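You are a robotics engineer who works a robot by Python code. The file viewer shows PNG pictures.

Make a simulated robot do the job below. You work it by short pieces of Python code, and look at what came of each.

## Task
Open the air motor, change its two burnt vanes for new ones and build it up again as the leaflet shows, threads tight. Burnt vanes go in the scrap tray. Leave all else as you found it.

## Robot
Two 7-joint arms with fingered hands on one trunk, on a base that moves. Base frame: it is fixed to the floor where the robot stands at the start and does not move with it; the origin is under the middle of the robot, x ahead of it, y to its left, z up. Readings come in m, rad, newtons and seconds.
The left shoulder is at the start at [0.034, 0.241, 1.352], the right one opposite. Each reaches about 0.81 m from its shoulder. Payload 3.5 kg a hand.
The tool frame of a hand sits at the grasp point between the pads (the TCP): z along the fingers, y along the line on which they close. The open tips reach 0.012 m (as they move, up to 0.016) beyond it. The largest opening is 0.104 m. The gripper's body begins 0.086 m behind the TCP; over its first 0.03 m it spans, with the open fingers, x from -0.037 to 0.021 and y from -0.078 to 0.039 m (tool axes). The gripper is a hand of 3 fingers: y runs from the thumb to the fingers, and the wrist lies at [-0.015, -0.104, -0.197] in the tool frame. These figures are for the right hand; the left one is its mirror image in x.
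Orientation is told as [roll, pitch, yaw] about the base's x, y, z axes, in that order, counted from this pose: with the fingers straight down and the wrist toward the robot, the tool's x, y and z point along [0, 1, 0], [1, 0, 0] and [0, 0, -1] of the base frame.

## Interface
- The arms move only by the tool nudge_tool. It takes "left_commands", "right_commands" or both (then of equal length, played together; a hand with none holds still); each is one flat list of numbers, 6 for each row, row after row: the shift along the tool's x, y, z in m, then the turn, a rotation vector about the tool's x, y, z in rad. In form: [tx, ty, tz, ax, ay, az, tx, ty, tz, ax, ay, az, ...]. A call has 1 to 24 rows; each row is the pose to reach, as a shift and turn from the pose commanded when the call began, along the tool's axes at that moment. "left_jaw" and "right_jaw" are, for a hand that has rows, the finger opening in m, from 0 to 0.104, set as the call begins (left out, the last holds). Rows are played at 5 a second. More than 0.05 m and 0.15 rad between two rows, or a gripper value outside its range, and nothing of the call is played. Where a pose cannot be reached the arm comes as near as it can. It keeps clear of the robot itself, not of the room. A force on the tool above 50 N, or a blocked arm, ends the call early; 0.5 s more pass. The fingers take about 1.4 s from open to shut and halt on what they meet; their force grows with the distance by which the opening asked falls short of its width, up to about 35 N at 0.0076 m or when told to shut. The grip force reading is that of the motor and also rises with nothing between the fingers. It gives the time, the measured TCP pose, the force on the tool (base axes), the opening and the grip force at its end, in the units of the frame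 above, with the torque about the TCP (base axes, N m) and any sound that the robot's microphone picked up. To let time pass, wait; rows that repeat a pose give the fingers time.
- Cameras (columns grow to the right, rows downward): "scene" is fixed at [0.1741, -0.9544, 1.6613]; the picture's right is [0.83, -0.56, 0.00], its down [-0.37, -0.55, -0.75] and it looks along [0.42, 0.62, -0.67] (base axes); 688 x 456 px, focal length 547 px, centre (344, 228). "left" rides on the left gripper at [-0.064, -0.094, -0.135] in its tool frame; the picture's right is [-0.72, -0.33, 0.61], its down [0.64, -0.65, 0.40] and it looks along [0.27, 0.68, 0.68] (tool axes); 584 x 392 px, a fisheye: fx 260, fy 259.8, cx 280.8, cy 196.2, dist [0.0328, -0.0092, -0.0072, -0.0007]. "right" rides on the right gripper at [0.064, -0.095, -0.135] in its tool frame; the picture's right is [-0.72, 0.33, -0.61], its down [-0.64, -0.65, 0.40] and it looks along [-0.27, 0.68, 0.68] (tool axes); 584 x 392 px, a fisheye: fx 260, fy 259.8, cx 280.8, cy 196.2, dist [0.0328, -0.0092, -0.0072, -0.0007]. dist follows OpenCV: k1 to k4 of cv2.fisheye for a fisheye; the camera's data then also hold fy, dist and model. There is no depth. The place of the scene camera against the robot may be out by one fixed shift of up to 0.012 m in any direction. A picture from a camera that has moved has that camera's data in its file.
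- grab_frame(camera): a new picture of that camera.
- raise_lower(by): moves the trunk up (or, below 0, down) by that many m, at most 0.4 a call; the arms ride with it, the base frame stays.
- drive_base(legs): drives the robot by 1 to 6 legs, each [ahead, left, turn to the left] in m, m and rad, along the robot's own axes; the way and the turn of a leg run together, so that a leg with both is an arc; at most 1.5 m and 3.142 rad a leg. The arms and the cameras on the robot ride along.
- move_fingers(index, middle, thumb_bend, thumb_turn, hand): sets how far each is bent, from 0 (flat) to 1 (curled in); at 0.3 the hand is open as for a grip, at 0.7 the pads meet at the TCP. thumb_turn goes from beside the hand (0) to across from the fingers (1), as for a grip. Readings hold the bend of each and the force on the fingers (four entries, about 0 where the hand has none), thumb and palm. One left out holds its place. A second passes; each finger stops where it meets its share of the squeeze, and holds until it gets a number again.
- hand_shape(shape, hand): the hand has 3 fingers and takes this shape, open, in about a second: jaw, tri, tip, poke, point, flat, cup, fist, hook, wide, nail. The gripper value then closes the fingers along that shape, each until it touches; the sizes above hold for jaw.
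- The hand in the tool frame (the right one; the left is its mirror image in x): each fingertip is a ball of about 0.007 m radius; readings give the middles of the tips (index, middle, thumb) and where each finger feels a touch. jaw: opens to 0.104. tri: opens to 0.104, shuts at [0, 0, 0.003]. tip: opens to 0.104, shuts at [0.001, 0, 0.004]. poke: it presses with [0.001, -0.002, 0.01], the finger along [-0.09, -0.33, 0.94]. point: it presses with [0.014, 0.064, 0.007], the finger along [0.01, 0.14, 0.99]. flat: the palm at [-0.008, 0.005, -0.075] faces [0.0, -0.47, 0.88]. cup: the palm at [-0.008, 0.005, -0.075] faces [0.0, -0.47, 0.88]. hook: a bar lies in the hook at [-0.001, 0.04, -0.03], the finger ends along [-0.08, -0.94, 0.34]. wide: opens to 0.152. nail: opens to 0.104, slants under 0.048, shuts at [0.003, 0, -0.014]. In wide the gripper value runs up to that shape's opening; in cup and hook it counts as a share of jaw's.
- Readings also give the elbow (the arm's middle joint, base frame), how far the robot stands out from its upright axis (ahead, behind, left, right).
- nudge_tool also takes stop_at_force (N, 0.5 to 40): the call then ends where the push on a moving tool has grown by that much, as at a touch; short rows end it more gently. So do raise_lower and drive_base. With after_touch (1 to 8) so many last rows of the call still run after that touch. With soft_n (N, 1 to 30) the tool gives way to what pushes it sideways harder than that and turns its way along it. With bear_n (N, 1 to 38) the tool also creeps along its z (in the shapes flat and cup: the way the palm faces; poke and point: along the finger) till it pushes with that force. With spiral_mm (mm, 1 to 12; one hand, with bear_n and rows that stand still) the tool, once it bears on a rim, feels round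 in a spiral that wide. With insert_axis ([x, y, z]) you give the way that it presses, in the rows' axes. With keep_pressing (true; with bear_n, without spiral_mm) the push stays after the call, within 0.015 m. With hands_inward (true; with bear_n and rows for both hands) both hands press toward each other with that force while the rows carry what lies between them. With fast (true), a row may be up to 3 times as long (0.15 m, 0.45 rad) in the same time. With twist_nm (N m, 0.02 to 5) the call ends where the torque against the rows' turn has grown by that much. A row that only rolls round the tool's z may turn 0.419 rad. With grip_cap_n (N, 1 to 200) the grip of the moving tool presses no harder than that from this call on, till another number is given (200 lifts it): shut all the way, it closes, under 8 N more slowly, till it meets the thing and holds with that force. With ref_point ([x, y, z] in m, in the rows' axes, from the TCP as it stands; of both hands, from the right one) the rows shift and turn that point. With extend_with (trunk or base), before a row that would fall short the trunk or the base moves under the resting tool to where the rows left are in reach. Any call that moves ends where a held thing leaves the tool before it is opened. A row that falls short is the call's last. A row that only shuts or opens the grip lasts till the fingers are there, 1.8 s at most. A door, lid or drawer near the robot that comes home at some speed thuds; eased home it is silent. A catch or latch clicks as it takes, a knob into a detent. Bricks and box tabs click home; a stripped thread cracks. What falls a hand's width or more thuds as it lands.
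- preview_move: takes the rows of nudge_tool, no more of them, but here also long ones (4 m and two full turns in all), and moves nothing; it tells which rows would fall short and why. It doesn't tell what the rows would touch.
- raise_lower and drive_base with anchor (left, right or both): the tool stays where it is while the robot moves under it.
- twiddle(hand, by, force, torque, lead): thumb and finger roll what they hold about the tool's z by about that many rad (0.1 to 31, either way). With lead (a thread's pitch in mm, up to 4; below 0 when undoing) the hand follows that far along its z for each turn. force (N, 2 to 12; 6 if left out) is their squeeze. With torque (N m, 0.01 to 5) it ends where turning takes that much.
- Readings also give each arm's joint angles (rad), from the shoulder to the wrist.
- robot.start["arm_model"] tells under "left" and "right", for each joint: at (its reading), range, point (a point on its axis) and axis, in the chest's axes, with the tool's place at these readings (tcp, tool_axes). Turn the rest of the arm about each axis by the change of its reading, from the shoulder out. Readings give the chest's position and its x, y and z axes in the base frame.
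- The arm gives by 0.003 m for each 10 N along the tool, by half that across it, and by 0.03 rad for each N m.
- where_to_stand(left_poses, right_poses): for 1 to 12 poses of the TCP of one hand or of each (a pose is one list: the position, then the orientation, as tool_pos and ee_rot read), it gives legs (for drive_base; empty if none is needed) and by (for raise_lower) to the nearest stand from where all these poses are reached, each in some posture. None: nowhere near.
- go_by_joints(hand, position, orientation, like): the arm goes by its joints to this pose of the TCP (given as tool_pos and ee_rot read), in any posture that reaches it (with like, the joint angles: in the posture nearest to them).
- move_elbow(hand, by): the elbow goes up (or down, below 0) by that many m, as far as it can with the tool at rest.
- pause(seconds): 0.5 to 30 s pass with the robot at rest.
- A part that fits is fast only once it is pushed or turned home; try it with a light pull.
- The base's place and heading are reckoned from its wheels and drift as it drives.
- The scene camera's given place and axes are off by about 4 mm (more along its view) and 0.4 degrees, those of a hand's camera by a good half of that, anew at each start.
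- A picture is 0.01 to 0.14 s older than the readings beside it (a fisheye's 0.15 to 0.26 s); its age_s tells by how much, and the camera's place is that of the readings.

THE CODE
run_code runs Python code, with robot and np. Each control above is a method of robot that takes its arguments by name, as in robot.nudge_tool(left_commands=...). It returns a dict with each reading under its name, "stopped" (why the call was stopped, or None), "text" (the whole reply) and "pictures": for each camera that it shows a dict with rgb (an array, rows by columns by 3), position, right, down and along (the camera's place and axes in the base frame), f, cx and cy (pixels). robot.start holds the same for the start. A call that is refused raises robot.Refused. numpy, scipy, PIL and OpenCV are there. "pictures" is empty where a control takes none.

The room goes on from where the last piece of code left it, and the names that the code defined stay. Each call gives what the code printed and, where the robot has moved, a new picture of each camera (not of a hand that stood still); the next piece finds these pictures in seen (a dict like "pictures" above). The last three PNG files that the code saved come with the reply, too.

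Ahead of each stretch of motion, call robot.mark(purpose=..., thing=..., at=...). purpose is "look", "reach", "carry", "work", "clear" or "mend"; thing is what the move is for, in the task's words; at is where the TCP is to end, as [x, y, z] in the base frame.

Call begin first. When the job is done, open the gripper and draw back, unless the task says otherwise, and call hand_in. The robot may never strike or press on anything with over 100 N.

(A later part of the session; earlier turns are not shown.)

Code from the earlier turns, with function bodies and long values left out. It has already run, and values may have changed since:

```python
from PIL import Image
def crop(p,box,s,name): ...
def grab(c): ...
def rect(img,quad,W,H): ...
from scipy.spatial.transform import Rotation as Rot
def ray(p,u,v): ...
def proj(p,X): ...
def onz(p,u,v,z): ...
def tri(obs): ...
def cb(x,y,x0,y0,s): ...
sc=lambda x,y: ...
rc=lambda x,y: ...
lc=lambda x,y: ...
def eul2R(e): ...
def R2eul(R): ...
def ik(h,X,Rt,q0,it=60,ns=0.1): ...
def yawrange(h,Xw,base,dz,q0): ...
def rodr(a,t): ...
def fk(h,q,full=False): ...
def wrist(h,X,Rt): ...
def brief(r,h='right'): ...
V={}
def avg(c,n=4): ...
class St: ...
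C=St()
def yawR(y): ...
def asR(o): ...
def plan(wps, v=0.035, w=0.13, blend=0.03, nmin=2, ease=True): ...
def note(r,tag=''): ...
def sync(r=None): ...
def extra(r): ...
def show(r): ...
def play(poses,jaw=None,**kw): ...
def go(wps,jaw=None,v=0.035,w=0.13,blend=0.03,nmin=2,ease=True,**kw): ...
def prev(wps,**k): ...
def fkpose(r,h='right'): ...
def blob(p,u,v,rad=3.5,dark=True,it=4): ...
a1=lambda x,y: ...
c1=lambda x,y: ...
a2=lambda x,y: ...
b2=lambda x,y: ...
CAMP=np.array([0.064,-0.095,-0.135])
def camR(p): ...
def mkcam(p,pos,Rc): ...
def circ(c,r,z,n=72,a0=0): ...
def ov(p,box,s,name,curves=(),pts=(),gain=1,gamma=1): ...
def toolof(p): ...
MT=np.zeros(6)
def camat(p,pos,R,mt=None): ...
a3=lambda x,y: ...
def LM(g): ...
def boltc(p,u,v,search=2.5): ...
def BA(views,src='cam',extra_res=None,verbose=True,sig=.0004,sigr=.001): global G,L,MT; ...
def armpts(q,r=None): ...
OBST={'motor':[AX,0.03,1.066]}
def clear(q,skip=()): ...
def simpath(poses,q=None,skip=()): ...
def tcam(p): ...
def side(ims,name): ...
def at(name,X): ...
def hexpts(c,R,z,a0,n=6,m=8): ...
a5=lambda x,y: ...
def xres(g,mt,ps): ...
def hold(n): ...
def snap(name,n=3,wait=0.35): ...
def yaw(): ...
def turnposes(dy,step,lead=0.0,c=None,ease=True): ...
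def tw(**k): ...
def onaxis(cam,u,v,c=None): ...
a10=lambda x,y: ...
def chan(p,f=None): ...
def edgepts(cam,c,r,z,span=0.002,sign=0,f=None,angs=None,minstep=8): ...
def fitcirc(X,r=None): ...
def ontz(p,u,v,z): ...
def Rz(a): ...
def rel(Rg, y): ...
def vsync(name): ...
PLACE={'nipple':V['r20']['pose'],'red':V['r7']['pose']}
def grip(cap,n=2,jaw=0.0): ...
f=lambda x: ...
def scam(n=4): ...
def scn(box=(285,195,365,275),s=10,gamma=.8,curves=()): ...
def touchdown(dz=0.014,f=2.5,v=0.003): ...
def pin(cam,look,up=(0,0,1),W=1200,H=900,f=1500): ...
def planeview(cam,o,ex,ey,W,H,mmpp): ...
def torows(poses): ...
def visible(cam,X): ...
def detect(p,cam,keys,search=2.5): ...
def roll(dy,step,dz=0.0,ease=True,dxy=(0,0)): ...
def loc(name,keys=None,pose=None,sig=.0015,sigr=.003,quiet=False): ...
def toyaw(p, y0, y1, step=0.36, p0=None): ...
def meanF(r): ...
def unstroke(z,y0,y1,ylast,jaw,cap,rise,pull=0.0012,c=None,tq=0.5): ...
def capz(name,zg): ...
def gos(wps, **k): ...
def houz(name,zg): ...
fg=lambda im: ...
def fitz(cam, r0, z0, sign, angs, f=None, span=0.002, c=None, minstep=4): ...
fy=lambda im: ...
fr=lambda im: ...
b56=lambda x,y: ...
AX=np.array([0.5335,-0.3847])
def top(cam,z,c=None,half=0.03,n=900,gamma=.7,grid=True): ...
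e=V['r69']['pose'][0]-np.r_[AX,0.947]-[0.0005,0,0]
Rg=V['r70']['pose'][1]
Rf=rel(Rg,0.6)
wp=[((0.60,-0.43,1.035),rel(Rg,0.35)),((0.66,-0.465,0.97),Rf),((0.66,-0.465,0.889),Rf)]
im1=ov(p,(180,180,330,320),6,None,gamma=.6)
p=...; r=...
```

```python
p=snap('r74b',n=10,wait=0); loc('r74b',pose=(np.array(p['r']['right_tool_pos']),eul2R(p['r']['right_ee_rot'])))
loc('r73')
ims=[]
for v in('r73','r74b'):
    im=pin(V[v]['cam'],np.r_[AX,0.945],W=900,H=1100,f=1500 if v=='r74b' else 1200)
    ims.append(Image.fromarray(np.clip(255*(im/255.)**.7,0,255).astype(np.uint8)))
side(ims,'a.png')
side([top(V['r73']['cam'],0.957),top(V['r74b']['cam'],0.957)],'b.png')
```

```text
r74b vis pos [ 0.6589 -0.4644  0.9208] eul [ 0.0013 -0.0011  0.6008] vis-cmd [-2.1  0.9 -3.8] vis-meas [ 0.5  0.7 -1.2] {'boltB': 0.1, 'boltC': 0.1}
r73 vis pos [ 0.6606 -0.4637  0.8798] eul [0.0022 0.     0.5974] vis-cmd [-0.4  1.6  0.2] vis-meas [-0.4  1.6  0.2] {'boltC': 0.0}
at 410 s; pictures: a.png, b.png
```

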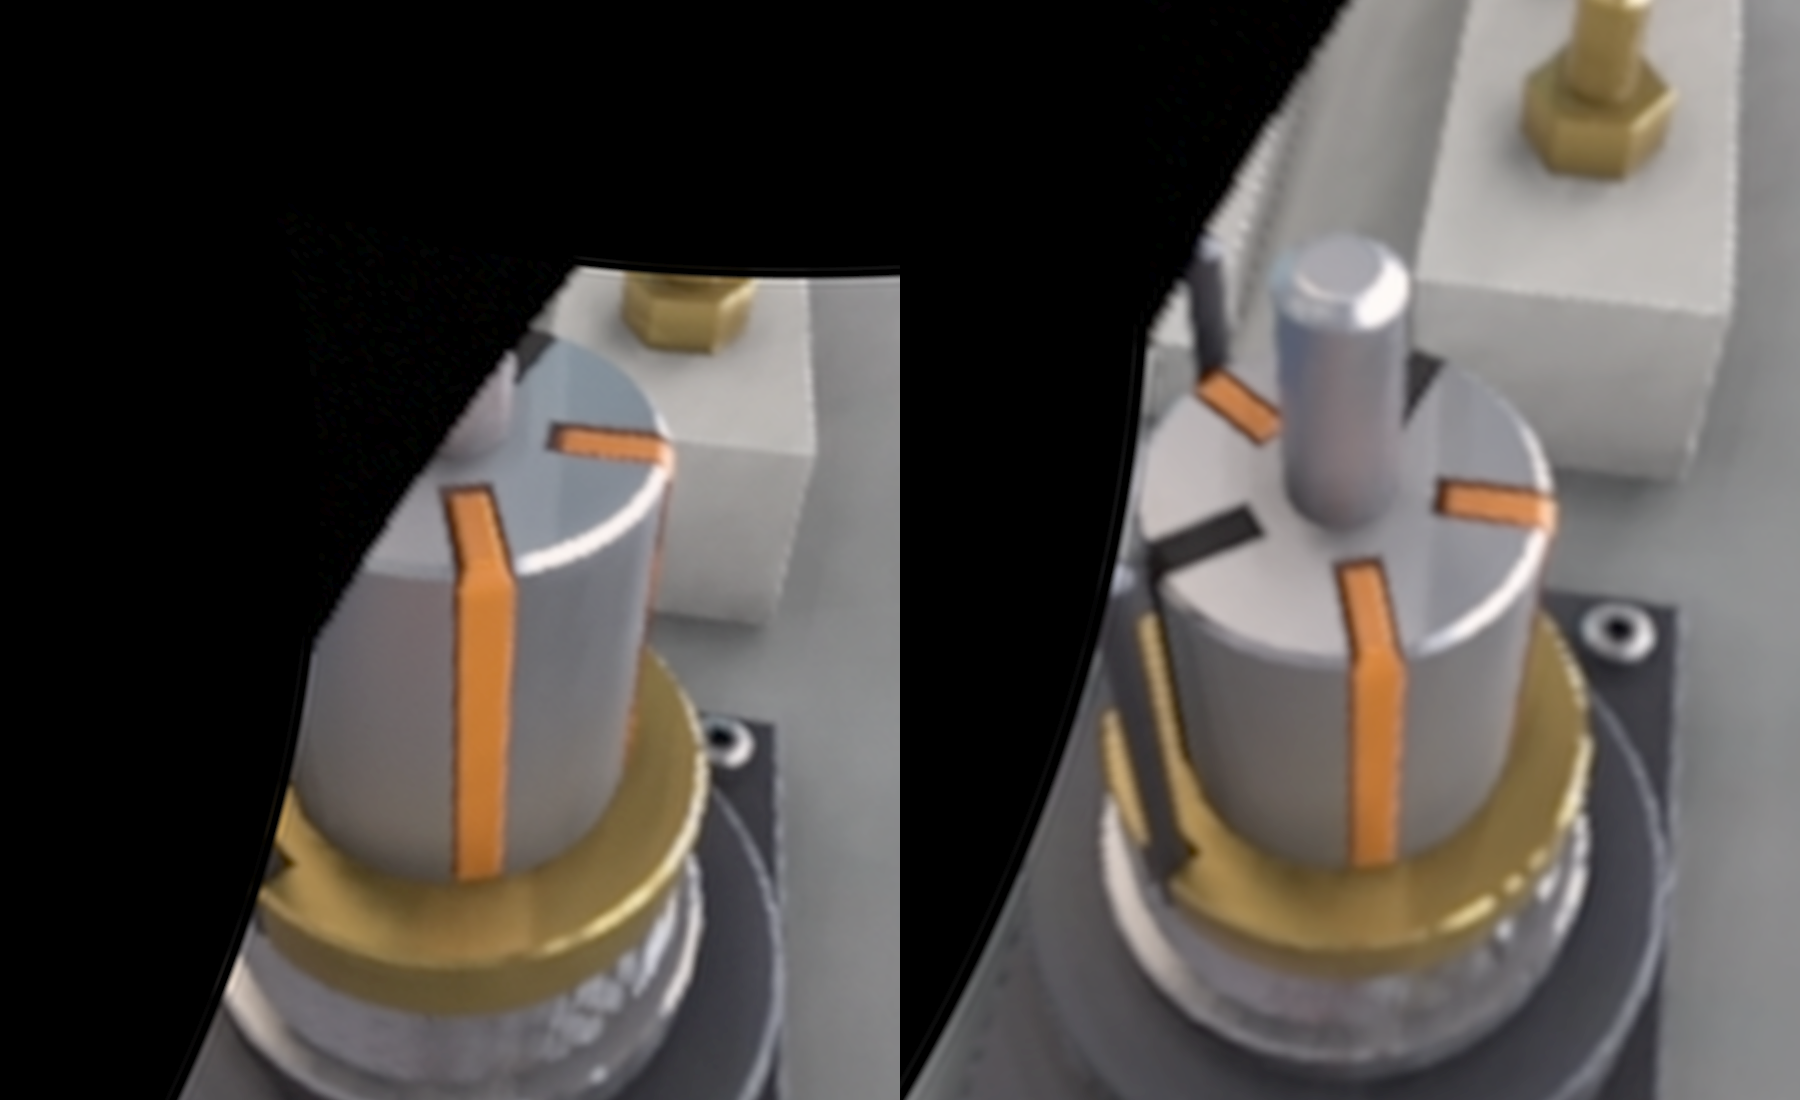

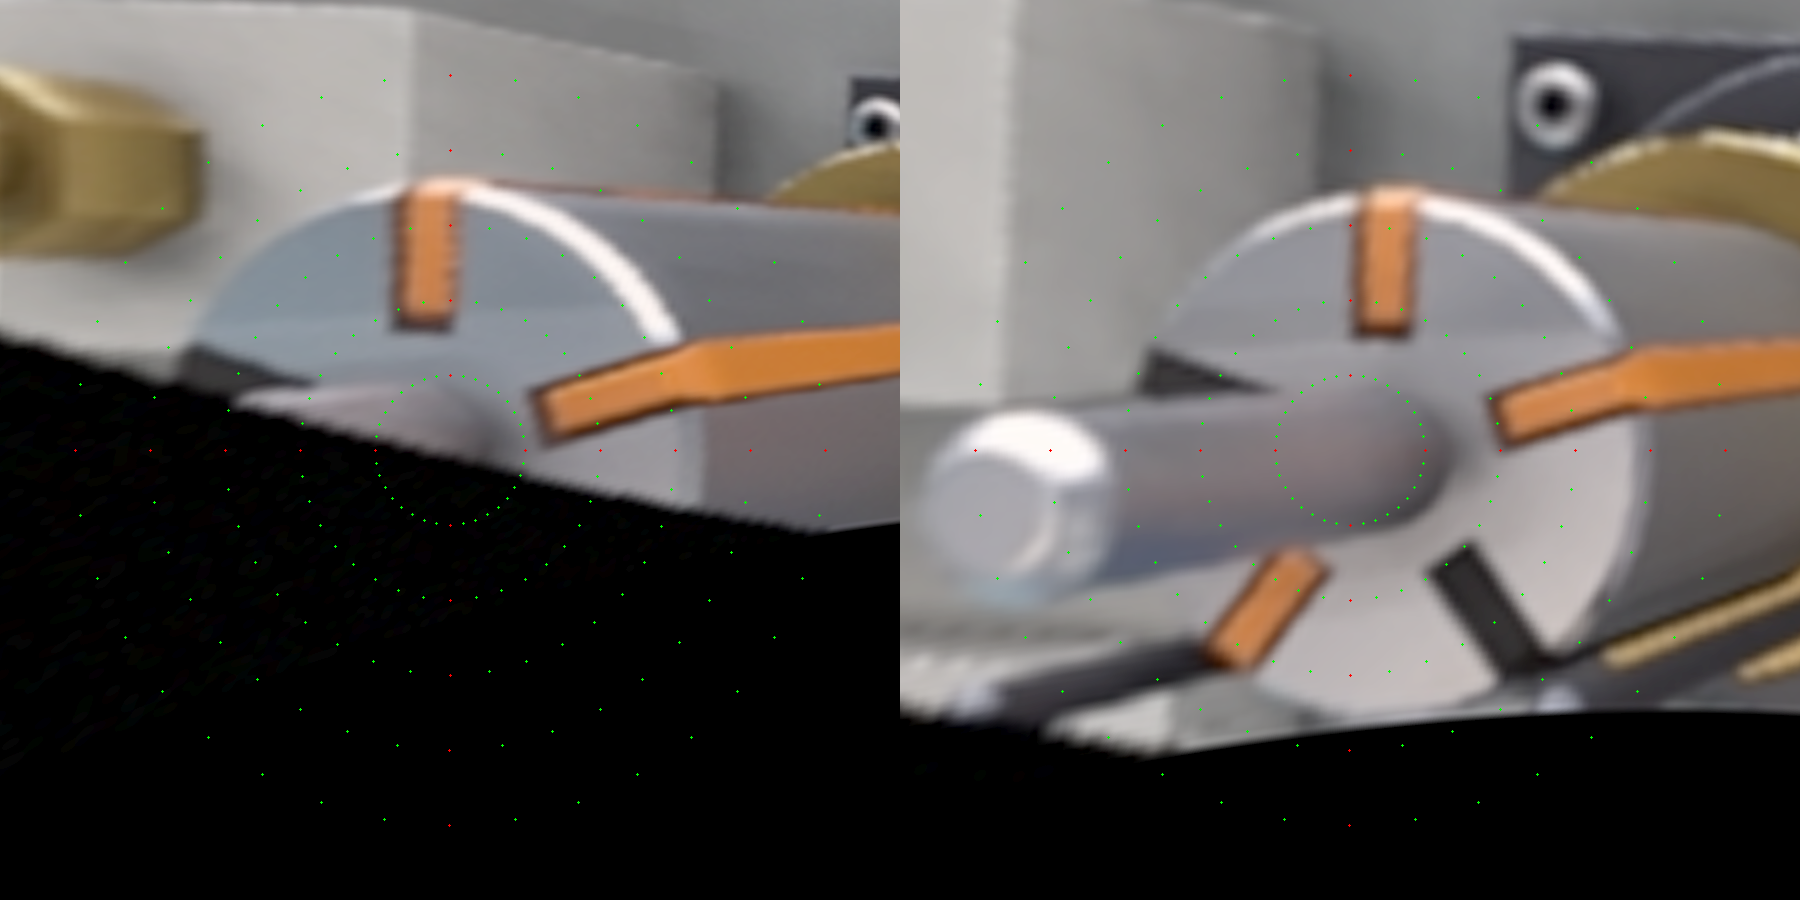

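```python
CR=C; CR.h='right'
CL=St(); CL.h='left'; rl=CR.last; CL.p=np.array(rl['left_tool_pos']); CL.R=eul2R(rl['left_ee_rot']); CL.last=rl
print(CL.p,rl['left_joint angles'],rl['chest position'])
def use(h):
    global C; C=CL if h[0]=='l' else CR
def planh(h,wps,**k):
    use(h); ps=plan(wps,**k); use('r'); return ps
def rowsh(h,ps):
    use(h); o=torows(ps); use('r'); return o
def Lori(phi,alpha):
    u=np.array([np.cos(phi),np.sin(phi),0]); z=-u*np.sin(alpha)+np.array([0,0,-np.cos(alpha)]); y=np.array([np.sin(phi),-np.cos(phi),0]); return np.c_[np.cross(y,z),y,z]
uA=np.array([np.cos(np.radians(70)),np.sin(np.radians(70)),0])
def resample(ps,n):
    idx=np.minimum(np.arange(n),len(ps)-1); return [ps[i] for i in idx]
for phi,al in((62,63),(70,63),(55,60),(62,55)):
    RL=Lori(np.radians(phi),np.radians(al)); pre=np.r_[AX,0.934]+uA*0.045
    pl=planh('l',[((0.60,-0.20,1.05),Rot.from_matrix([CL.R,RL]).mean([.35,.65]).as_matrix()),(pre+uA*0.03+[0,0,0.04],RL),(pre,RL),(pre-uA*0.02,RL)],w=.14)
    tA=np.r_[AX,0]+uA*0.013
    pr=planh('r',[((0.63,-0.45,0.99),0.4),((tA[0]+.01,tA[1]-.01,1.03),-0.35),((tA[0],tA[1],1.01),-0.35),((tA[0],tA[1],0.972),-0.35)])
    n=max(len(pl),len(pr))
    rr=robot.preview_move(left_commands=rowsh('l',resample(pl,n)),right_commands=rowsh('r',resample(pr,n)))
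    camL=pre-uA*0.02+RL@np.array([-.064,-.094,-.135]); camRr=np.r_[tA[:2],0.972]+yawR(-.35)@CAMP
    print(phi,al,n,'camdist',np.linalg.norm(camL-camRr).round(3),'Lwrist',pre+RL@np.array([.015,-.104,-.197]),'\n  ',rr['text'])
```

```text
[ 0.6395 -0.0718  1.0516] [1.372, 0.017, -0.901, 1.688, 0.499, -2.007, 1.037] [0.1656, -0.0612, 1.1756]
62 63 14 camdist 0.076 Lwrist [ 0.5427 -0.1326  1.0101] 
   every row is in reach
left fingertips at the last pose, as now bent (base frame): [[0.592, -0.393, 0.938], [0.596, -0.387, 0.923], [0.49, -0.335, 0.933]]
right fingertips at the last pose, as now bent (base frame): [[0.577, -0.378, 0.967], [0.571, -0.394, 0.967], [0.499, -0.359, 0.968]]
70 63 14 camdist 0.067 Lwrist [ 0.5135 -0.1355  1.0101] 
   every row is in reach
left fingertips at the last pose, as now bent (base frame): [[0.595, -0.386, 0.938], [0.599, -0.38, 0.923], [0.487, -0.342, 0.933]]
right fingertips at the last pose, as now bent (base frame): [[0.577, -0.378, 0.967], [0.571, -0.394, 0.967], [0.499, -0.359, 0.968]]
55 60 14 camdist 0.078 Lwrist [ 0.5659 -0.1369  1.0195] 
   every row is in reach
left fingertips at the last pose, as now bent (base frame): [[0.587, -0.399, 0.938], [0.592, -0.393, 0.923], [0.494, -0.328, 0.933]]
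right fingertips at the last pose, as now bent (base frame): [[0.577, -0.378, 0.967], [0.571, -0.394, 0.967], [0.499, -0.359, 0.968]]
62 55 13 camdist 0.056 Lwrist [ 0.5369 -0.1435  1.0347] 
   every row is in reach
left fingertips at the last pose, as now bent (base frame): [[0.591, -0.393, 0.938], [0.596, -0.386, 0.923], [0.49, -0.335, 0.933]]
right fingertips at the last pose, as now bent (base frame): [[0.577, -0.378, 0.967], [0.571, -0.394, 0.967], [0.499, -0.359, 0.968]]
at 410 s; pictures: scene
```

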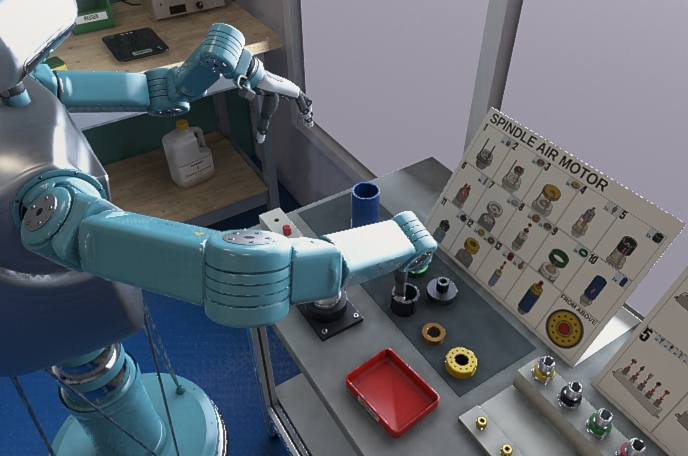

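```python
def boxpts(lo,hi,n=6): return np.array(np.meshgrid(*[np.linspace(a,b,n) for a,b in zip(lo,hi)])).reshape(3,-1).T
LB=np.vstack([boxpts([-.021,-.078,-.116],[.037,.039,-.086],9),boxpts([-.023,-.055,-.086],[.028,.041,-.03],9)])
def dcyl(X,c,rad,top): return np.hypot(np.maximum(0,np.linalg.norm(X[:,:2]-c,axis=1)-rad),np.maximum(0,X[:,2]-top)).min()
for phi,al,ro in((58,60,0),(58,60,12),(58,62,25),(50,60,12),(50,62,25),(45,62,12),(62,65,25)):
    RL=Lori(np.radians(phi),np.radians(al))@Rz(np.radians(-ro)); tip=np.r_[AX,0.930]+uA*0.025
    X=tip+LB@RL.T; camL=tip+[0,0,.018]+RL@np.array([-.064,-.094,-.135]); camRr=np.r_[tA[:2],0.972]+yawR(-.35)@CAMP
    fd=RL@np.array([.09,-.33,.94])
    print(phi,al,ro,'nipple',dcyl(X,L['hole2'][:2],.007,.926).round(3),'housing',dcyl(X,np.array([.736,-.239]),.029,.963).round(3),'stack',dcyl(X,AX,.026,.97).round(3),'cam',np.linalg.norm(camL-camRr).round(3),camL,'finger az/el',np.degrees(np.arctan2(-fd[1],-fd[0])).round(),np.degrees(np.arcsin(-fd[2])).round(),'wrist',tip+RL@np.array([.015,-.104,-.197]))
robot.mark(purpose='reach',thing='first burnt vane',at=list(np.r_[AX,0.932]+uA*0.035))
r=robot.hand_shape(shape='poke',hand='left'); CL.last=CR.last=r; print(r['left_fingertips'],r['left_bend'])
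```

```text
58 60 0 nipple 0.015 housing 0.077 stack 0.013 cam 0.065 [ 0.5073 -0.2394  1.0709] finger az/el 35.0 33.0 wrist [ 0.5482 -0.1551  1.0155]
58 60 12 nipple 0.023 housing 0.08 stack 0.013 cam 0.055 [ 0.5155 -0.2552  1.0866] finger az/el 35.0 29.0 wrist [ 0.5417 -0.1639  1.0345]
58 62 25 nipple 0.025 housing 0.085 stack 0.013 cam 0.063 [ 0.5316 -0.2682  1.0977] finger az/el 37.0 23.0 wrist [ 0.5414 -0.1725  1.0493]
50 60 12 nipple 0.025 housing 0.075 stack 0.013 cam 0.069 [ 0.5306 -0.2526  1.0866] finger az/el 27.0 29.0 wrist [ 0.5692 -0.1658  1.0345]
50 62 25 nipple 0.029 housing 0.076 stack 0.013 cam 0.076 [ 0.5446 -0.2677  1.0977] finger az/el 29.0 23.0 wrist [ 0.5676 -0.1742  1.0493]
45 62 12 nipple 0.022 housing 0.073 stack 0.013 cam 0.083 [ 0.5435 -0.2486  1.0839] finger az/el 22.0 27.0 wrist [ 0.5886 -0.1664  1.0286]
62 65 25 nipple 0.019 housing 0.088 stack 0.015 cam 0.062 [ 0.5288 -0.2623  1.0936] finger az/el 41.0 20.0 wrist [ 0.531  -0.1677  1.0408]
[[-0.0019, 0.0075, 0.0049], [0.0089, -0.0032, -0.0453], [-0.01, 0.0007, -0.0381]] [0.65, 0.91, 1.0, 0.95]
at 412 s; pictures: scene, left
```

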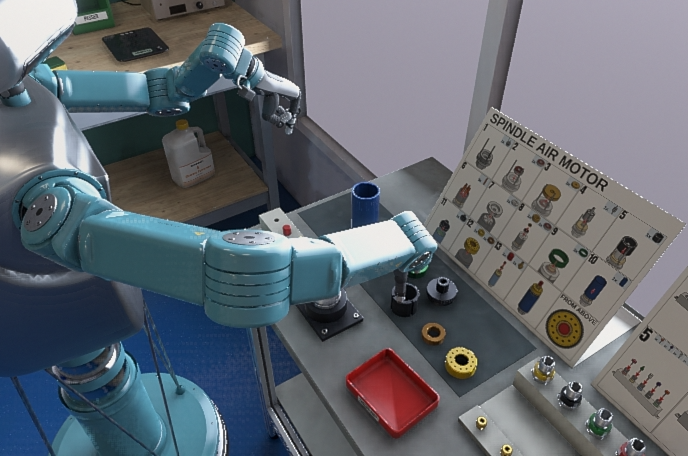

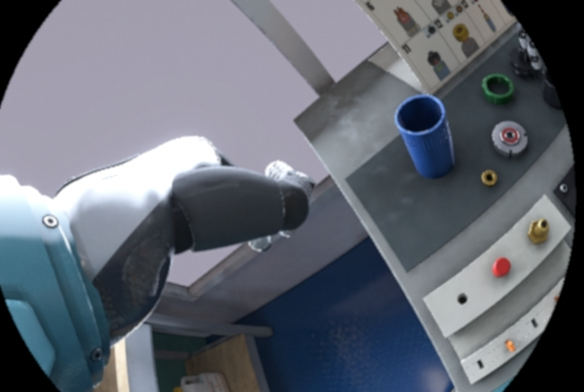

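```python
import inspect
s=scam(); ov(s,(150,100,500,400),3.5,'a.png',gamma=.8)
l=avg('left',3); Image.fromarray(l['rgb']).resize((1168,784),Image.BICUBIC).save('b.png')
r_=avg('right',3); Image.fromarray(r_['rgb']).resize((1168,784),Image.BICUBIC).save('c.png')
print({k:v for k,v in C.last.items() if k not in('pictures','text')})
```

```text
{'stopped': None, 't': 412.0, 'left_tool_pos': [0.6393, -0.0718, 1.0517], 'left_ee_rot': [0.0, 0.001, 0.002], 'left_contact_force': [0.7, 0.3, -0.4], 'left_ft_torque': [0.01, 0.02, -0.04], 'left_grip_width': 0.0001, 'left_grasp_force': 0.0, 'left_shape': 'poke', 'left_bend': [0.65, 0.91, 1.0, 0.95], 'left_finger forces': [0.0, 0.0, 0.0, 0.0, 0.1, 0.0], 'left_fingertips': [[-0.0019, 0.0075, 0.0049], [0.0089, -0.0032, -0.0453], [-0.01, 0.0007, -0.0381]], 'left_joint angles': [1.372, 0.017, -0.901, 1.688, 0.499, -2.007, 1.037], 'left_elbow': [0.4764, 0.1617, 1.0865], 'right_tool_pos': [0.6583, -0.465, 0.9218], 'right_ee_rot': [0.002, 0.0, 0.598], 'right_contact_force': [-0.3, 0.6, 0.2], 'right_ft_torque': [0.0, -0.02, 0.0], 'right_grip_width': 0.0645, 'right_grasp_force': 0.1, 'right_shape': 'tri', 'right_bend': [0.45, 0.46, 0.46, 1.0], 'right_finger forces': [0.1, 0.1, 0.0, 0.1, 0.1, 0.0], 'right_fingertips': [[0.0095, 0.0386, 0.0036], [-0.0085, 0.0392, 0.0037], [0.0001, -0.0401, 0.003]], 'right_joint angles': [-0.881, 2.021, 0.623, 1.508, 2.272, -0.576, -0.668], 'right_elbow': [0.3231, -0.5627, 1.2274], 'trunk travel left (down, up)': [-0.271, 0.483], 'robot x, y, heading': [0.1145, -0.0638, -0.001], 'stands out': [0.614, 0.24, 0.306, 0.573], 'chest position': [0.1655, -0.0611, 1.1756], 'chest axes': [[0.9884, 0.001, -0.1521], [-0.001, 1.0, 0.0], [0.1521, 0.0002, 0.9884]]}
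at 412 s; pictures: a.png, b.png, c.png
```

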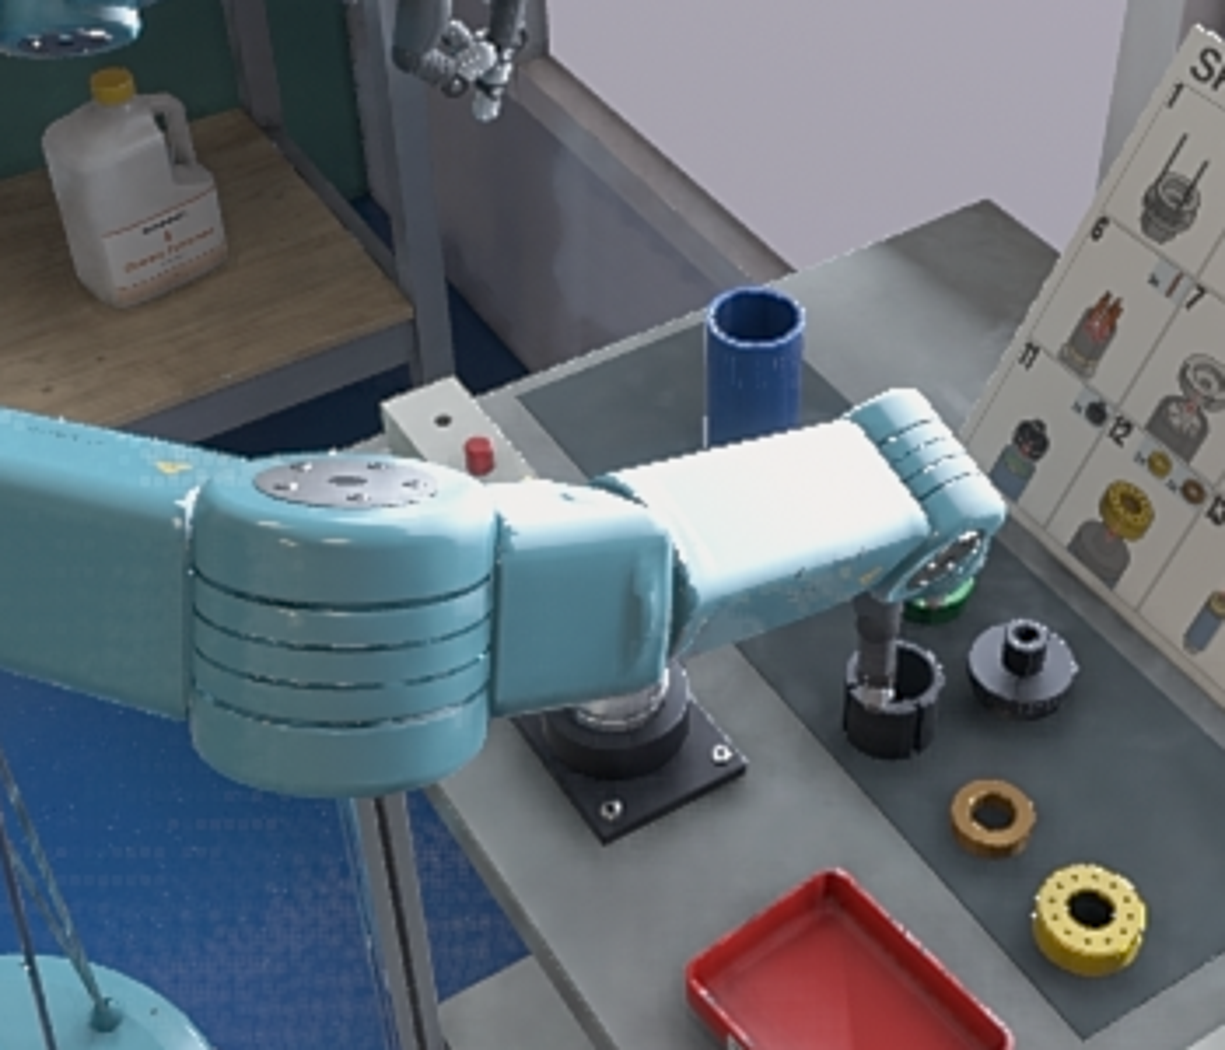

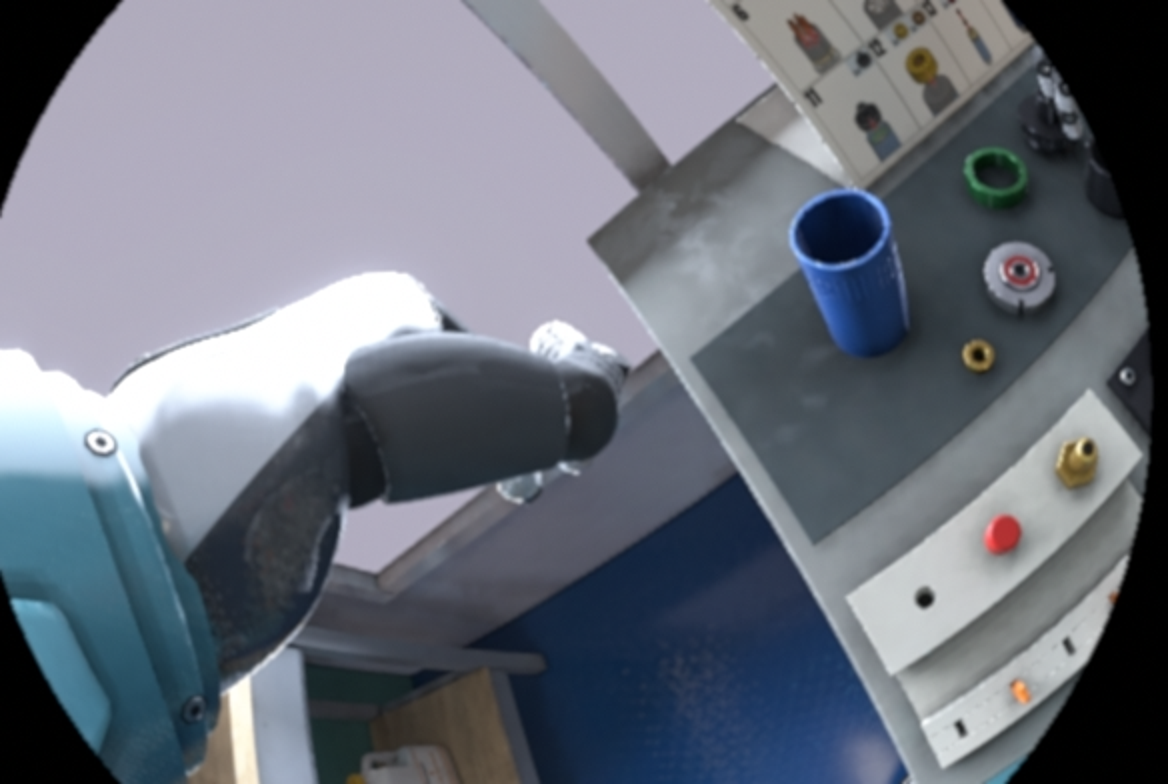

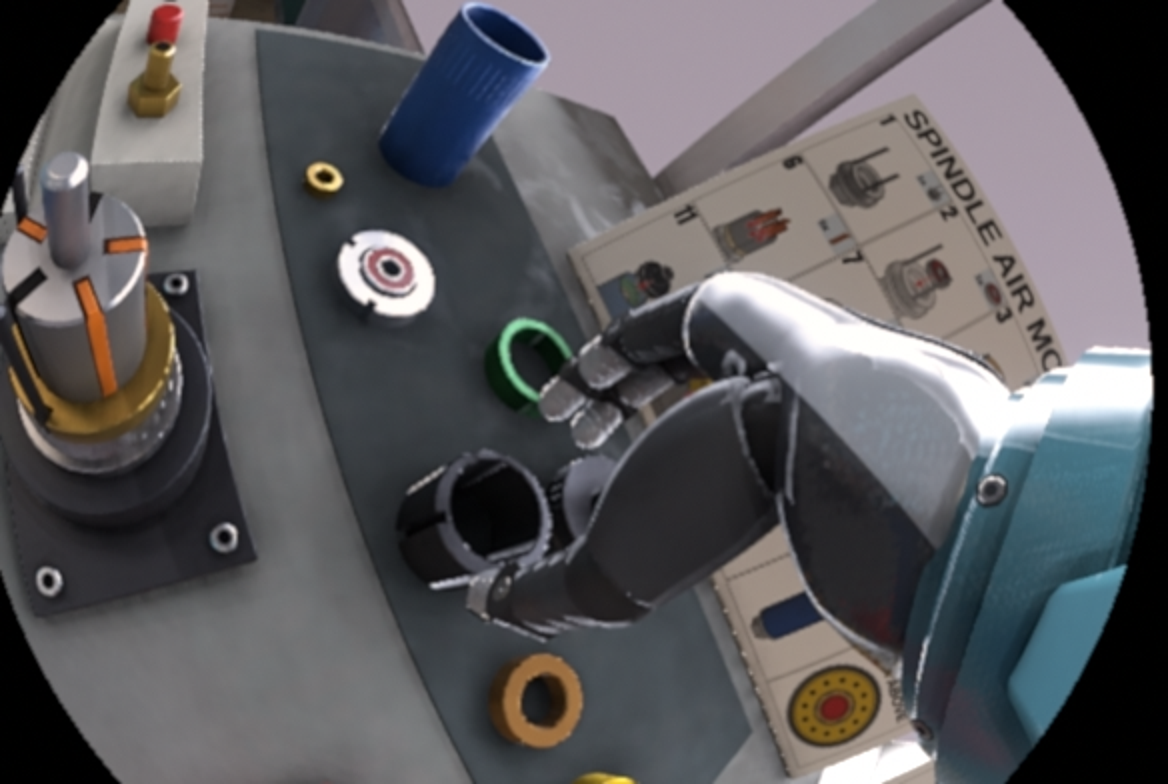

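```python
TIPL=np.array([-0.0019,0.0075,0.0049])
def Lpose(tip,R): return np.array(tip)-R@TIPL
def P3(xy,z): return np.array([xy[0],xy[1],z])
A3=P3(AX,0)
def lpath(RL,pre):
    Rm=Rot.from_rotvec(Rot.from_matrix(RL@CL.R.T).as_rotvec()*0.6).as_matrix()@CL.R
    return [((0.60,-0.20,1.05),Rm),(Lpose(pre+uA*0.025+[0,0,0.035],RL),RL),(Lpose(pre,RL),RL)]
pre=A3+uA*0.040+[0,0,0.936]
for ph,al,ro in [(50,62,25),(55,62,25),(58,62,25),(55,60,15),(55,55,20),(62,60,20)]:
    RL=Lori(np.radians(ph),np.radians(al))@Rz(-np.radians(ro))
    ps=planh('l',lpath(RL,pre)+[(Lpose(A3+uA*0.024+[0,0,0.928],RL),RL),(Lpose(A3+uA*0.024+[0,0,0.953],RL),RL)])
    idx=np.unique(np.linspace(0,len(ps)-1,min(24,len(ps))).round().astype(int))
    r=robot.preview_move(left_commands=rowsh('l',[ps[i] for i in idx])); 
    tcp=Lpose(A3+uA*0.0245+[0,0,0.928],RL)
    print(ph,al,ro,len(ps),r['text'][:200]); print('   cam',tcp+RL@[-0.064,-0.094,-0.135],'wrist',tcp+RL@[0.015,-0.104,-0.197],'palm',tcp+RL@[0,0,-0.1], 'axes',RL.T.round(2).tolist())
print(CAMP,MT)
ov(l,(200,140,360,280),6,'a.png',curves=[[CL.p+CL.R@(TIPL+0.007*np.array([np.cos(a)*np.cos(b),np.sin(a)*np.cos(b),np.sin(b)])) for a in np.linspace(0,6.28,24) for b in np.linspace(-1.5,1.5,9)]],gamma=.8)
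```

```text
50 62 25 14 every row is in reach
left fingertips at the last pose, as now bent (base frame): [[0.542, -0.361, 0.953], [0.562, -0.317, 0.972], [0.562, -0.335, 0.982]]
   cam [ 0.541  -0.2605  1.0812] wrist [ 0.564  -0.167   1.0509] palm [ 0.5952 -0.2864  0.9785] axes [[-0.05, 0.6, -0.8], [0.82, -0.43, -0.37], [-0.57, -0.68, -0.47]]
55 62 25 13 every row is in reach
left fingertips at the last pose, as now bent (base frame): [[0.542, -0.361, 0.953], [0.558, -0.316, 0.972], [0.559, -0.333, 0.982]]
   cam [ 0.5322 -0.2609  1.0812] wrist [ 0.5469 -0.1658  1.0509] palm [ 0.5884 -0.282   0.9785] axes [[-0.1, 0.59, -0.8], [0.86, -0.36, -0.37], [-0.51, -0.72, -0.47]]
58 62 25 13 every row is in reach
left fingertips at the last pose, as now bent (base frame): [[0.542, -0.361, 0.953], [0.555, -0.315, 0.972], [0.558, -0.332, 0.982]]
   cam [ 0.5269 -0.2616  1.0812] wrist [ 0.5367 -0.1658  1.0509] palm [ 0.5842 -0.2797  0.9785] axes [[-0.13, 0.58, -0.8], [0.87, -0.31, -0.37], [-0.47, -0.75, -0.47]]
55 60 15 14 every row is in reach
left fingertips at the last pose, as now bent (base frame): [[0.542, -0.361, 0.953], [0.559, -0.316, 0.972], [0.558, -0.333, 0.983]]
   cam [ 0.5195 -0.2507  1.0726] wrist [ 0.5468 -0.1593  1.0398] palm [ 0.5876 -0.2829  0.9805] axes [[0.07, 0.54, -0.84], [0.87, -0.45, -0.22], [-0.5, -0.71, -0.5]]
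55 55 20 13 every row is in reach
left fingertips at the last pose, as now bent (base frame): [[0.542, -0.361, 0.953], [0.557, -0.317, 0.977], [0.557, -0.336, 0.986]]
   cam [ 0.5163 -0.269   1.0845] wrist [ 0.5389 -0.1732  1.062 ] palm [ 0.5846 -0.2872  0.9888] axes [[0.03, 0.64, -0.77], [0.88, -0.38, -0.28], [-0.47, -0.67, -0.57]]
62 60 20 13 every row is in reach
left fingertips at the last pose, as now bent (base frame): [[0.542, -0.361, 0.953], [0.552, -0.314, 0.973], [0.555, -0.332, 0.983]]
   cam [ 0.5115 -0.261   1.0786] wrist [ 0.5211 -0.1652  1.0482] palm [ 0.5775 -0.2782  0.9811] axes [[-0.08, 0.58, -0.81], [0.91, -0.29, -0.3], [-0.41, -0.76, -0.5]]
[ 0.064 -0.095 -0.135] [ 0.0009  0.0002 -0.0002 -0.0049  0.0024 -0.0054]
at 412 s; pictures: scene, a.png
```

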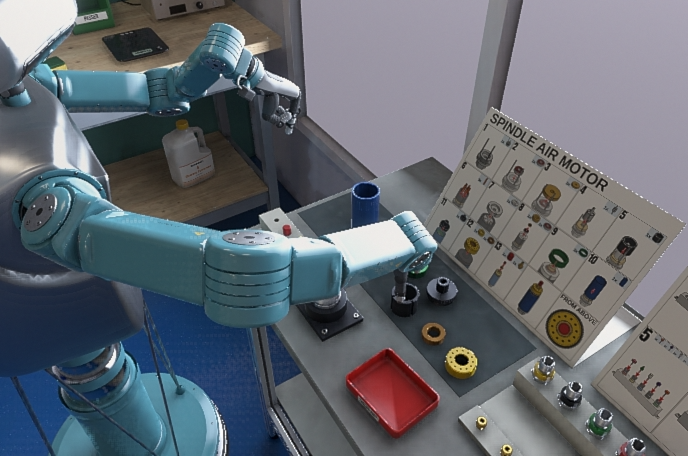

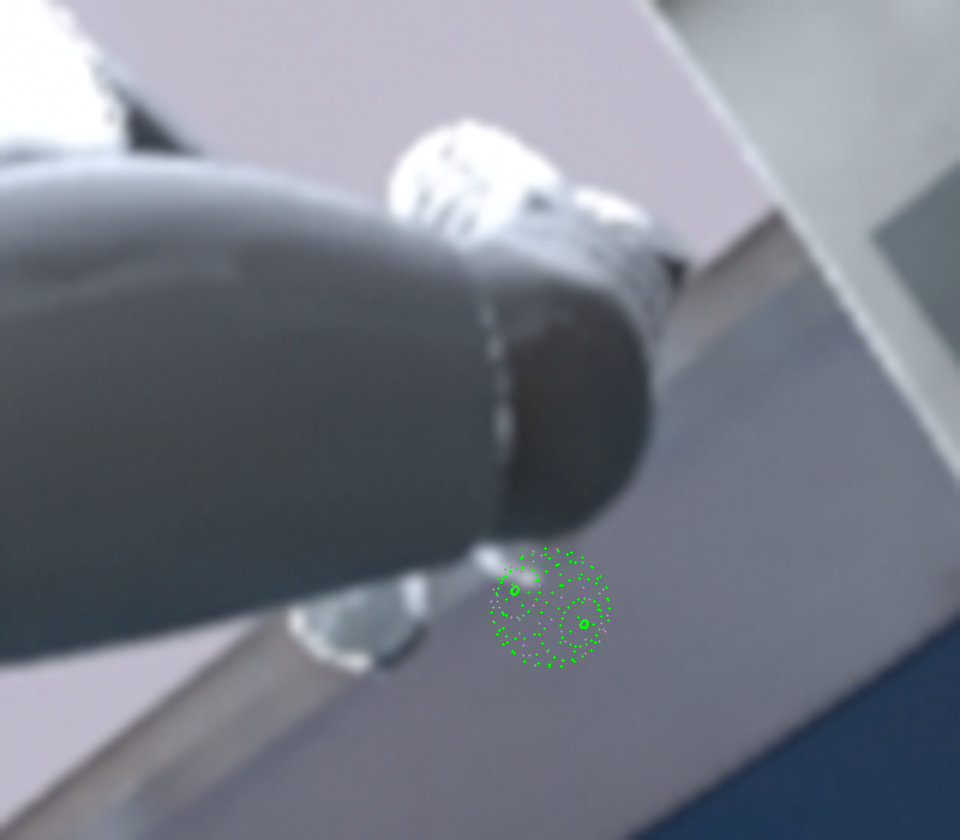

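```python
g=robot.grab_frame(camera='left'); print({k:v for k,v in g.items() if k not in('pictures',)})
l=avg('left',8)
print({k:v for k,v in l.items() if k!='rgb'})
im=Image.fromarray(l['rgb']).crop((230,200,330,270)).resize((1200,840),Image.BICUBIC); a=np.array(im).astype(float); Image.fromarray(np.clip((a-70)*2.5,0,255).astype(np.uint8)).save('a.png')
def ball(c,r=0.007,cam=None):
    d=np.array(c)-cam['position']; d/=np.linalg.norm(d); e1=np.cross(d,[0,0,1.]); e1/=np.linalg.norm(e1); e2=np.cross(d,e1)
    return np.array([np.array(c)+r*(np.cos(a)*e1+np.sin(a)*e2) for a in np.linspace(0,6.283,40)])
tips=np.array(C.last['left_fingertips'])
s=scam(8)
ov(s,(255,85,315,145),14,'b.png',curves=[ball(CL.p+CL.R@t,cam=s) for t in tips],gamma=.8)
rr=avg('right',6); 
tipsR=np.array(C.last['right_fingertips']); tc=tcam(rr)
ov(tc,(200,150,360,330),5,'c.png',curves=[ball(t,cam=tc) for t in tipsR],gamma=.8)
```

```text
{'stopped': None, 'text': 'taken', 'taken': ''}
{'position': array([ 0.546 , -0.1374,  1.1871]), 'right': array([-0.3244, -0.7203, -0.6131]), 'down': array([-0.6539,  0.6392, -0.4048]), 'along': array([ 0.6835,  0.2695, -0.6784]), 'f': 260.0, 'cx': 280.8, 'cy': 196.2, 'fy': 259.8, 'dist': array([ 0.0328, -0.0092, -0.0072, -0.0007]), 'model': 'fisheye', 'age_s': 0.23}
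at 412 s; pictures: a.png, b.png, c.png
```

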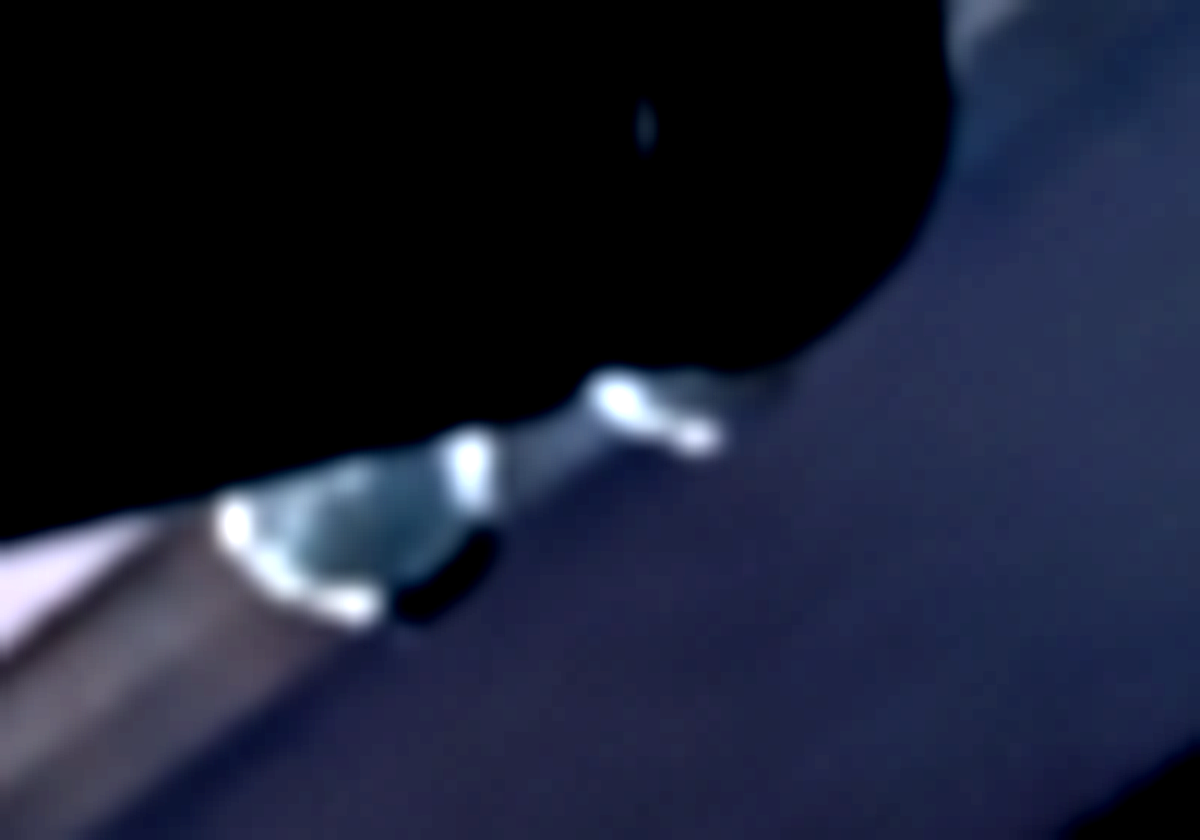

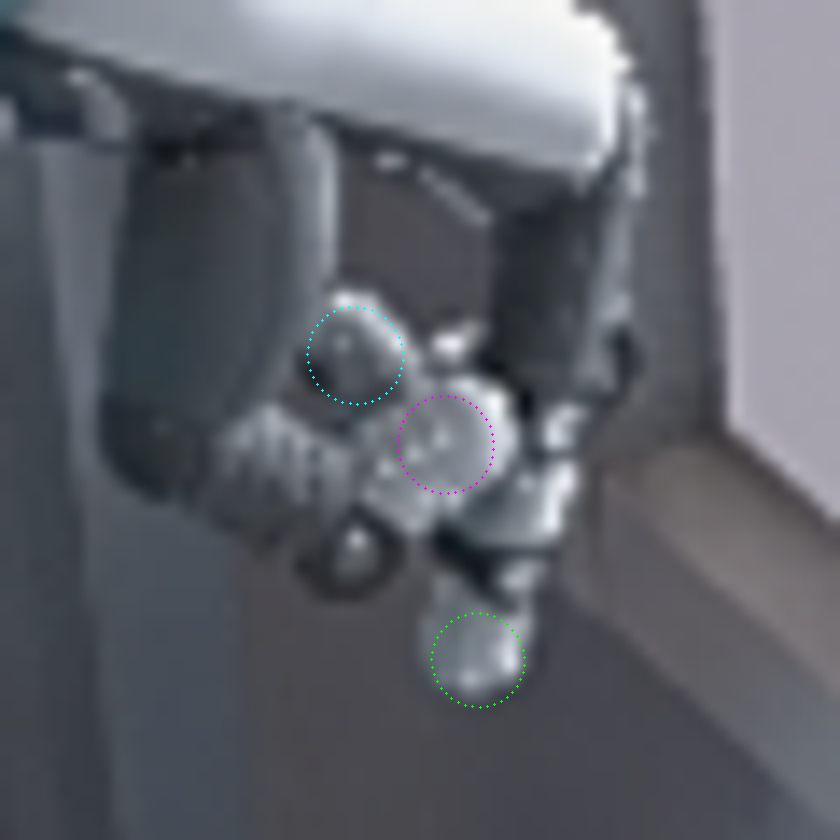

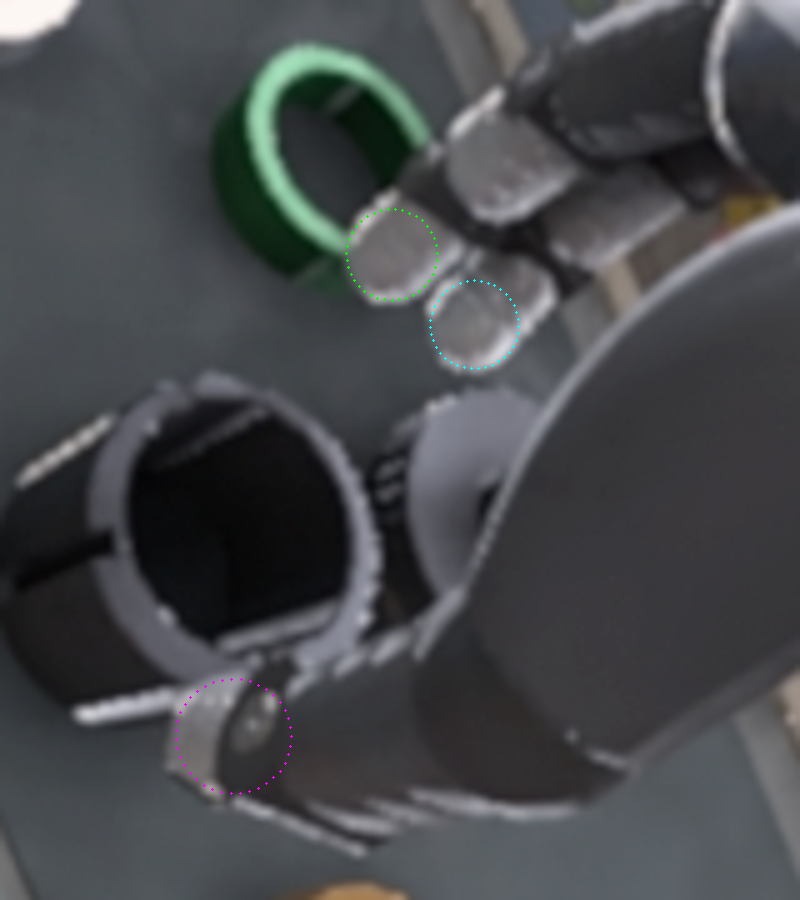

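```python
def showL(r):
    brief(r,'left'); print('   L meas-cmd mm',((np.array(r['left_tool_pos'])-CL.p)*1000).round(1),'ff',r['left_finger forces'],'tip',r['left_fingertips'][0],'meanF',r.get('left_mean force'),'touch',r.get('left_touch'))
def play2(pl=None,pr=None,jaw=None,**kw):
    n=max(len(pl or []),len(pr or [])); assert n<=24
    a=dict(kw)
    if pl: pl=resample(pl,n); a['left_commands']=rowsh('l',pl)
    if pr: pr=resample(pr,n); a['right_commands']=rowsh('r',pr)
    if jaw is not None: a['right_jaw']=jaw
    r=robot.nudge_tool(**a); s=r['stopped'] or 'bear_n' in kw or 'soft_n' in kw
    for ps,S,h in((pl,CL,'left'),(pr,CR,'right')):
        if ps:
            if s: S.p=np.array(r[h+'_tool_pos']); S.R=eul2R(r[h+'_ee_rot'])
            else: S.p,S.R=ps[-1][0].copy(),ps[-1][1].copy()
    note(r); CL.last=r
    if pr: show(r)
    if pl: showL(r)
    return r
RL=Lori(np.radians(50),np.radians(62))@Rz(-np.radians(25))
pre=A3+uA*0.036+[0,0,0.932]
pl=planh('l',lpath(RL,pre))
tR=A3+uA*0.013+[0,0,0.999]
pr=plan([((0.645,-0.455,0.985),0.4),((0.585,-0.41,1.015),0.0),(tR,-0.35)],v=0.022,w=0.11)
print(len(pl),len(pr),simpath(pr)[1:])
n=max(len(pl),len(pr))+1
r=robot.preview_move(left_commands=rowsh('l',resample(pl,n)),right_commands=rowsh('r',resample(pr,n))); print(r['text'])
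if r['text'].startswith('every row'):
    robot.mark(purpose='reach',thing='first burnt vane',at=[float(x) for x in tR])
    r=robot.hand_shape(shape='tip',hand='right'); note(r); print(r['right_fingertips'],r['left_fingertips'],r['left_bend'])
    TIPL=np.array(r['left_fingertips'][0])
    pl=planh('l',lpath(RL,pre))
    r=play2(resample(pl,n),resample(pr,n),jaw=0.012)
    print(r['right_fingertips'],r['left_fingertips'],r['left_joint angles'])
    snap('r75',wait=0); loc('r75')
```

```text
13 12 (np.float64(5.491297978601898e-06), (np.float64(0.058), 'motor', 14))
every row is in reach
left fingertips at the last pose, as now bent (base frame): [[0.546, -0.35, 0.932], [0.566, -0.306, 0.951], [0.566, -0.324, 0.961]]
right fingertips at the last pose, as now bent (base frame): [[0.577, -0.378, 0.994], [0.571, -0.394, 0.994], [0.499, -0.359, 0.995]]
[[0.0019, 0.0589, 0.0017], [-0.0101, -0.0031, -0.0428], [0.0001, -0.06, 0.0021]] [[-0.0016, 0.001, 0.0029], [0.0091, -0.0034, -0.047], [-0.0051, -0.003, -0.0418]] [0.71, 0.93, 1.0, 1.0]
t 416.1 stop: None | pos [ 0.5369 -0.3723  0.9982] rot [0.002, -0.001, -0.342] | F [0.5, 0.7, 0.8] T [0.0, -0.02, -0.04] | w 0.0127 gf 0.1
   meas-cmd mm [-1.   0.2 -0.8] ff [0.0, 0.1, 0.0, 0.0, 0.1, 0.1] left joints allow a turn about the tool's z of: [0.873, -0.698] / right joints allow a turn about the tool's z of: [1.745, -0.698]
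t 416.1 stop: None | pos [ 0.5476 -0.3476  0.9326] rot [-1.037, 0.383, -0.483] | F [-0.4, -0.1, -0.7] T [0.01, -0.02, -0.03] | w 0.0001 gf 0.2
   L meas-cmd mm [ 1.  -0.1  0.1] ff [0.0, 0.1, 0.0, 0.0, 0.1, 0.1] tip [-0.0016, 0.001, 0.0029] meanF None touch None
[[0.0008, 0.0125, 0.0042], [-0.0092, -0.003, -0.0468], [0.0002, -0.0137, 0.003]] [[-0.0016, 0.001, 0.0029], [0.0091, -0.0034, -0.047], [-0.0051, -0.003, -0.0418]] [1.337, -0.192, -1.436, 1.072, 1.497, -0.693, 1.134]
r75 vis pos [ 0.5366 -0.3724  0.9984] eul [ 0.0017 -0.0008 -0.342 ] vis-cmd [-1.4  0.1 -0.6] vis-meas [-0.3 -0.1  0.2] {'boltA': 0.1, 'boltB': 0.1, 'boltD': 0.1, 'hole1': 0.2, 'slot3': 0.2, 'slot5': 0.1}
at 416 s; pictures: scene, right, left
```

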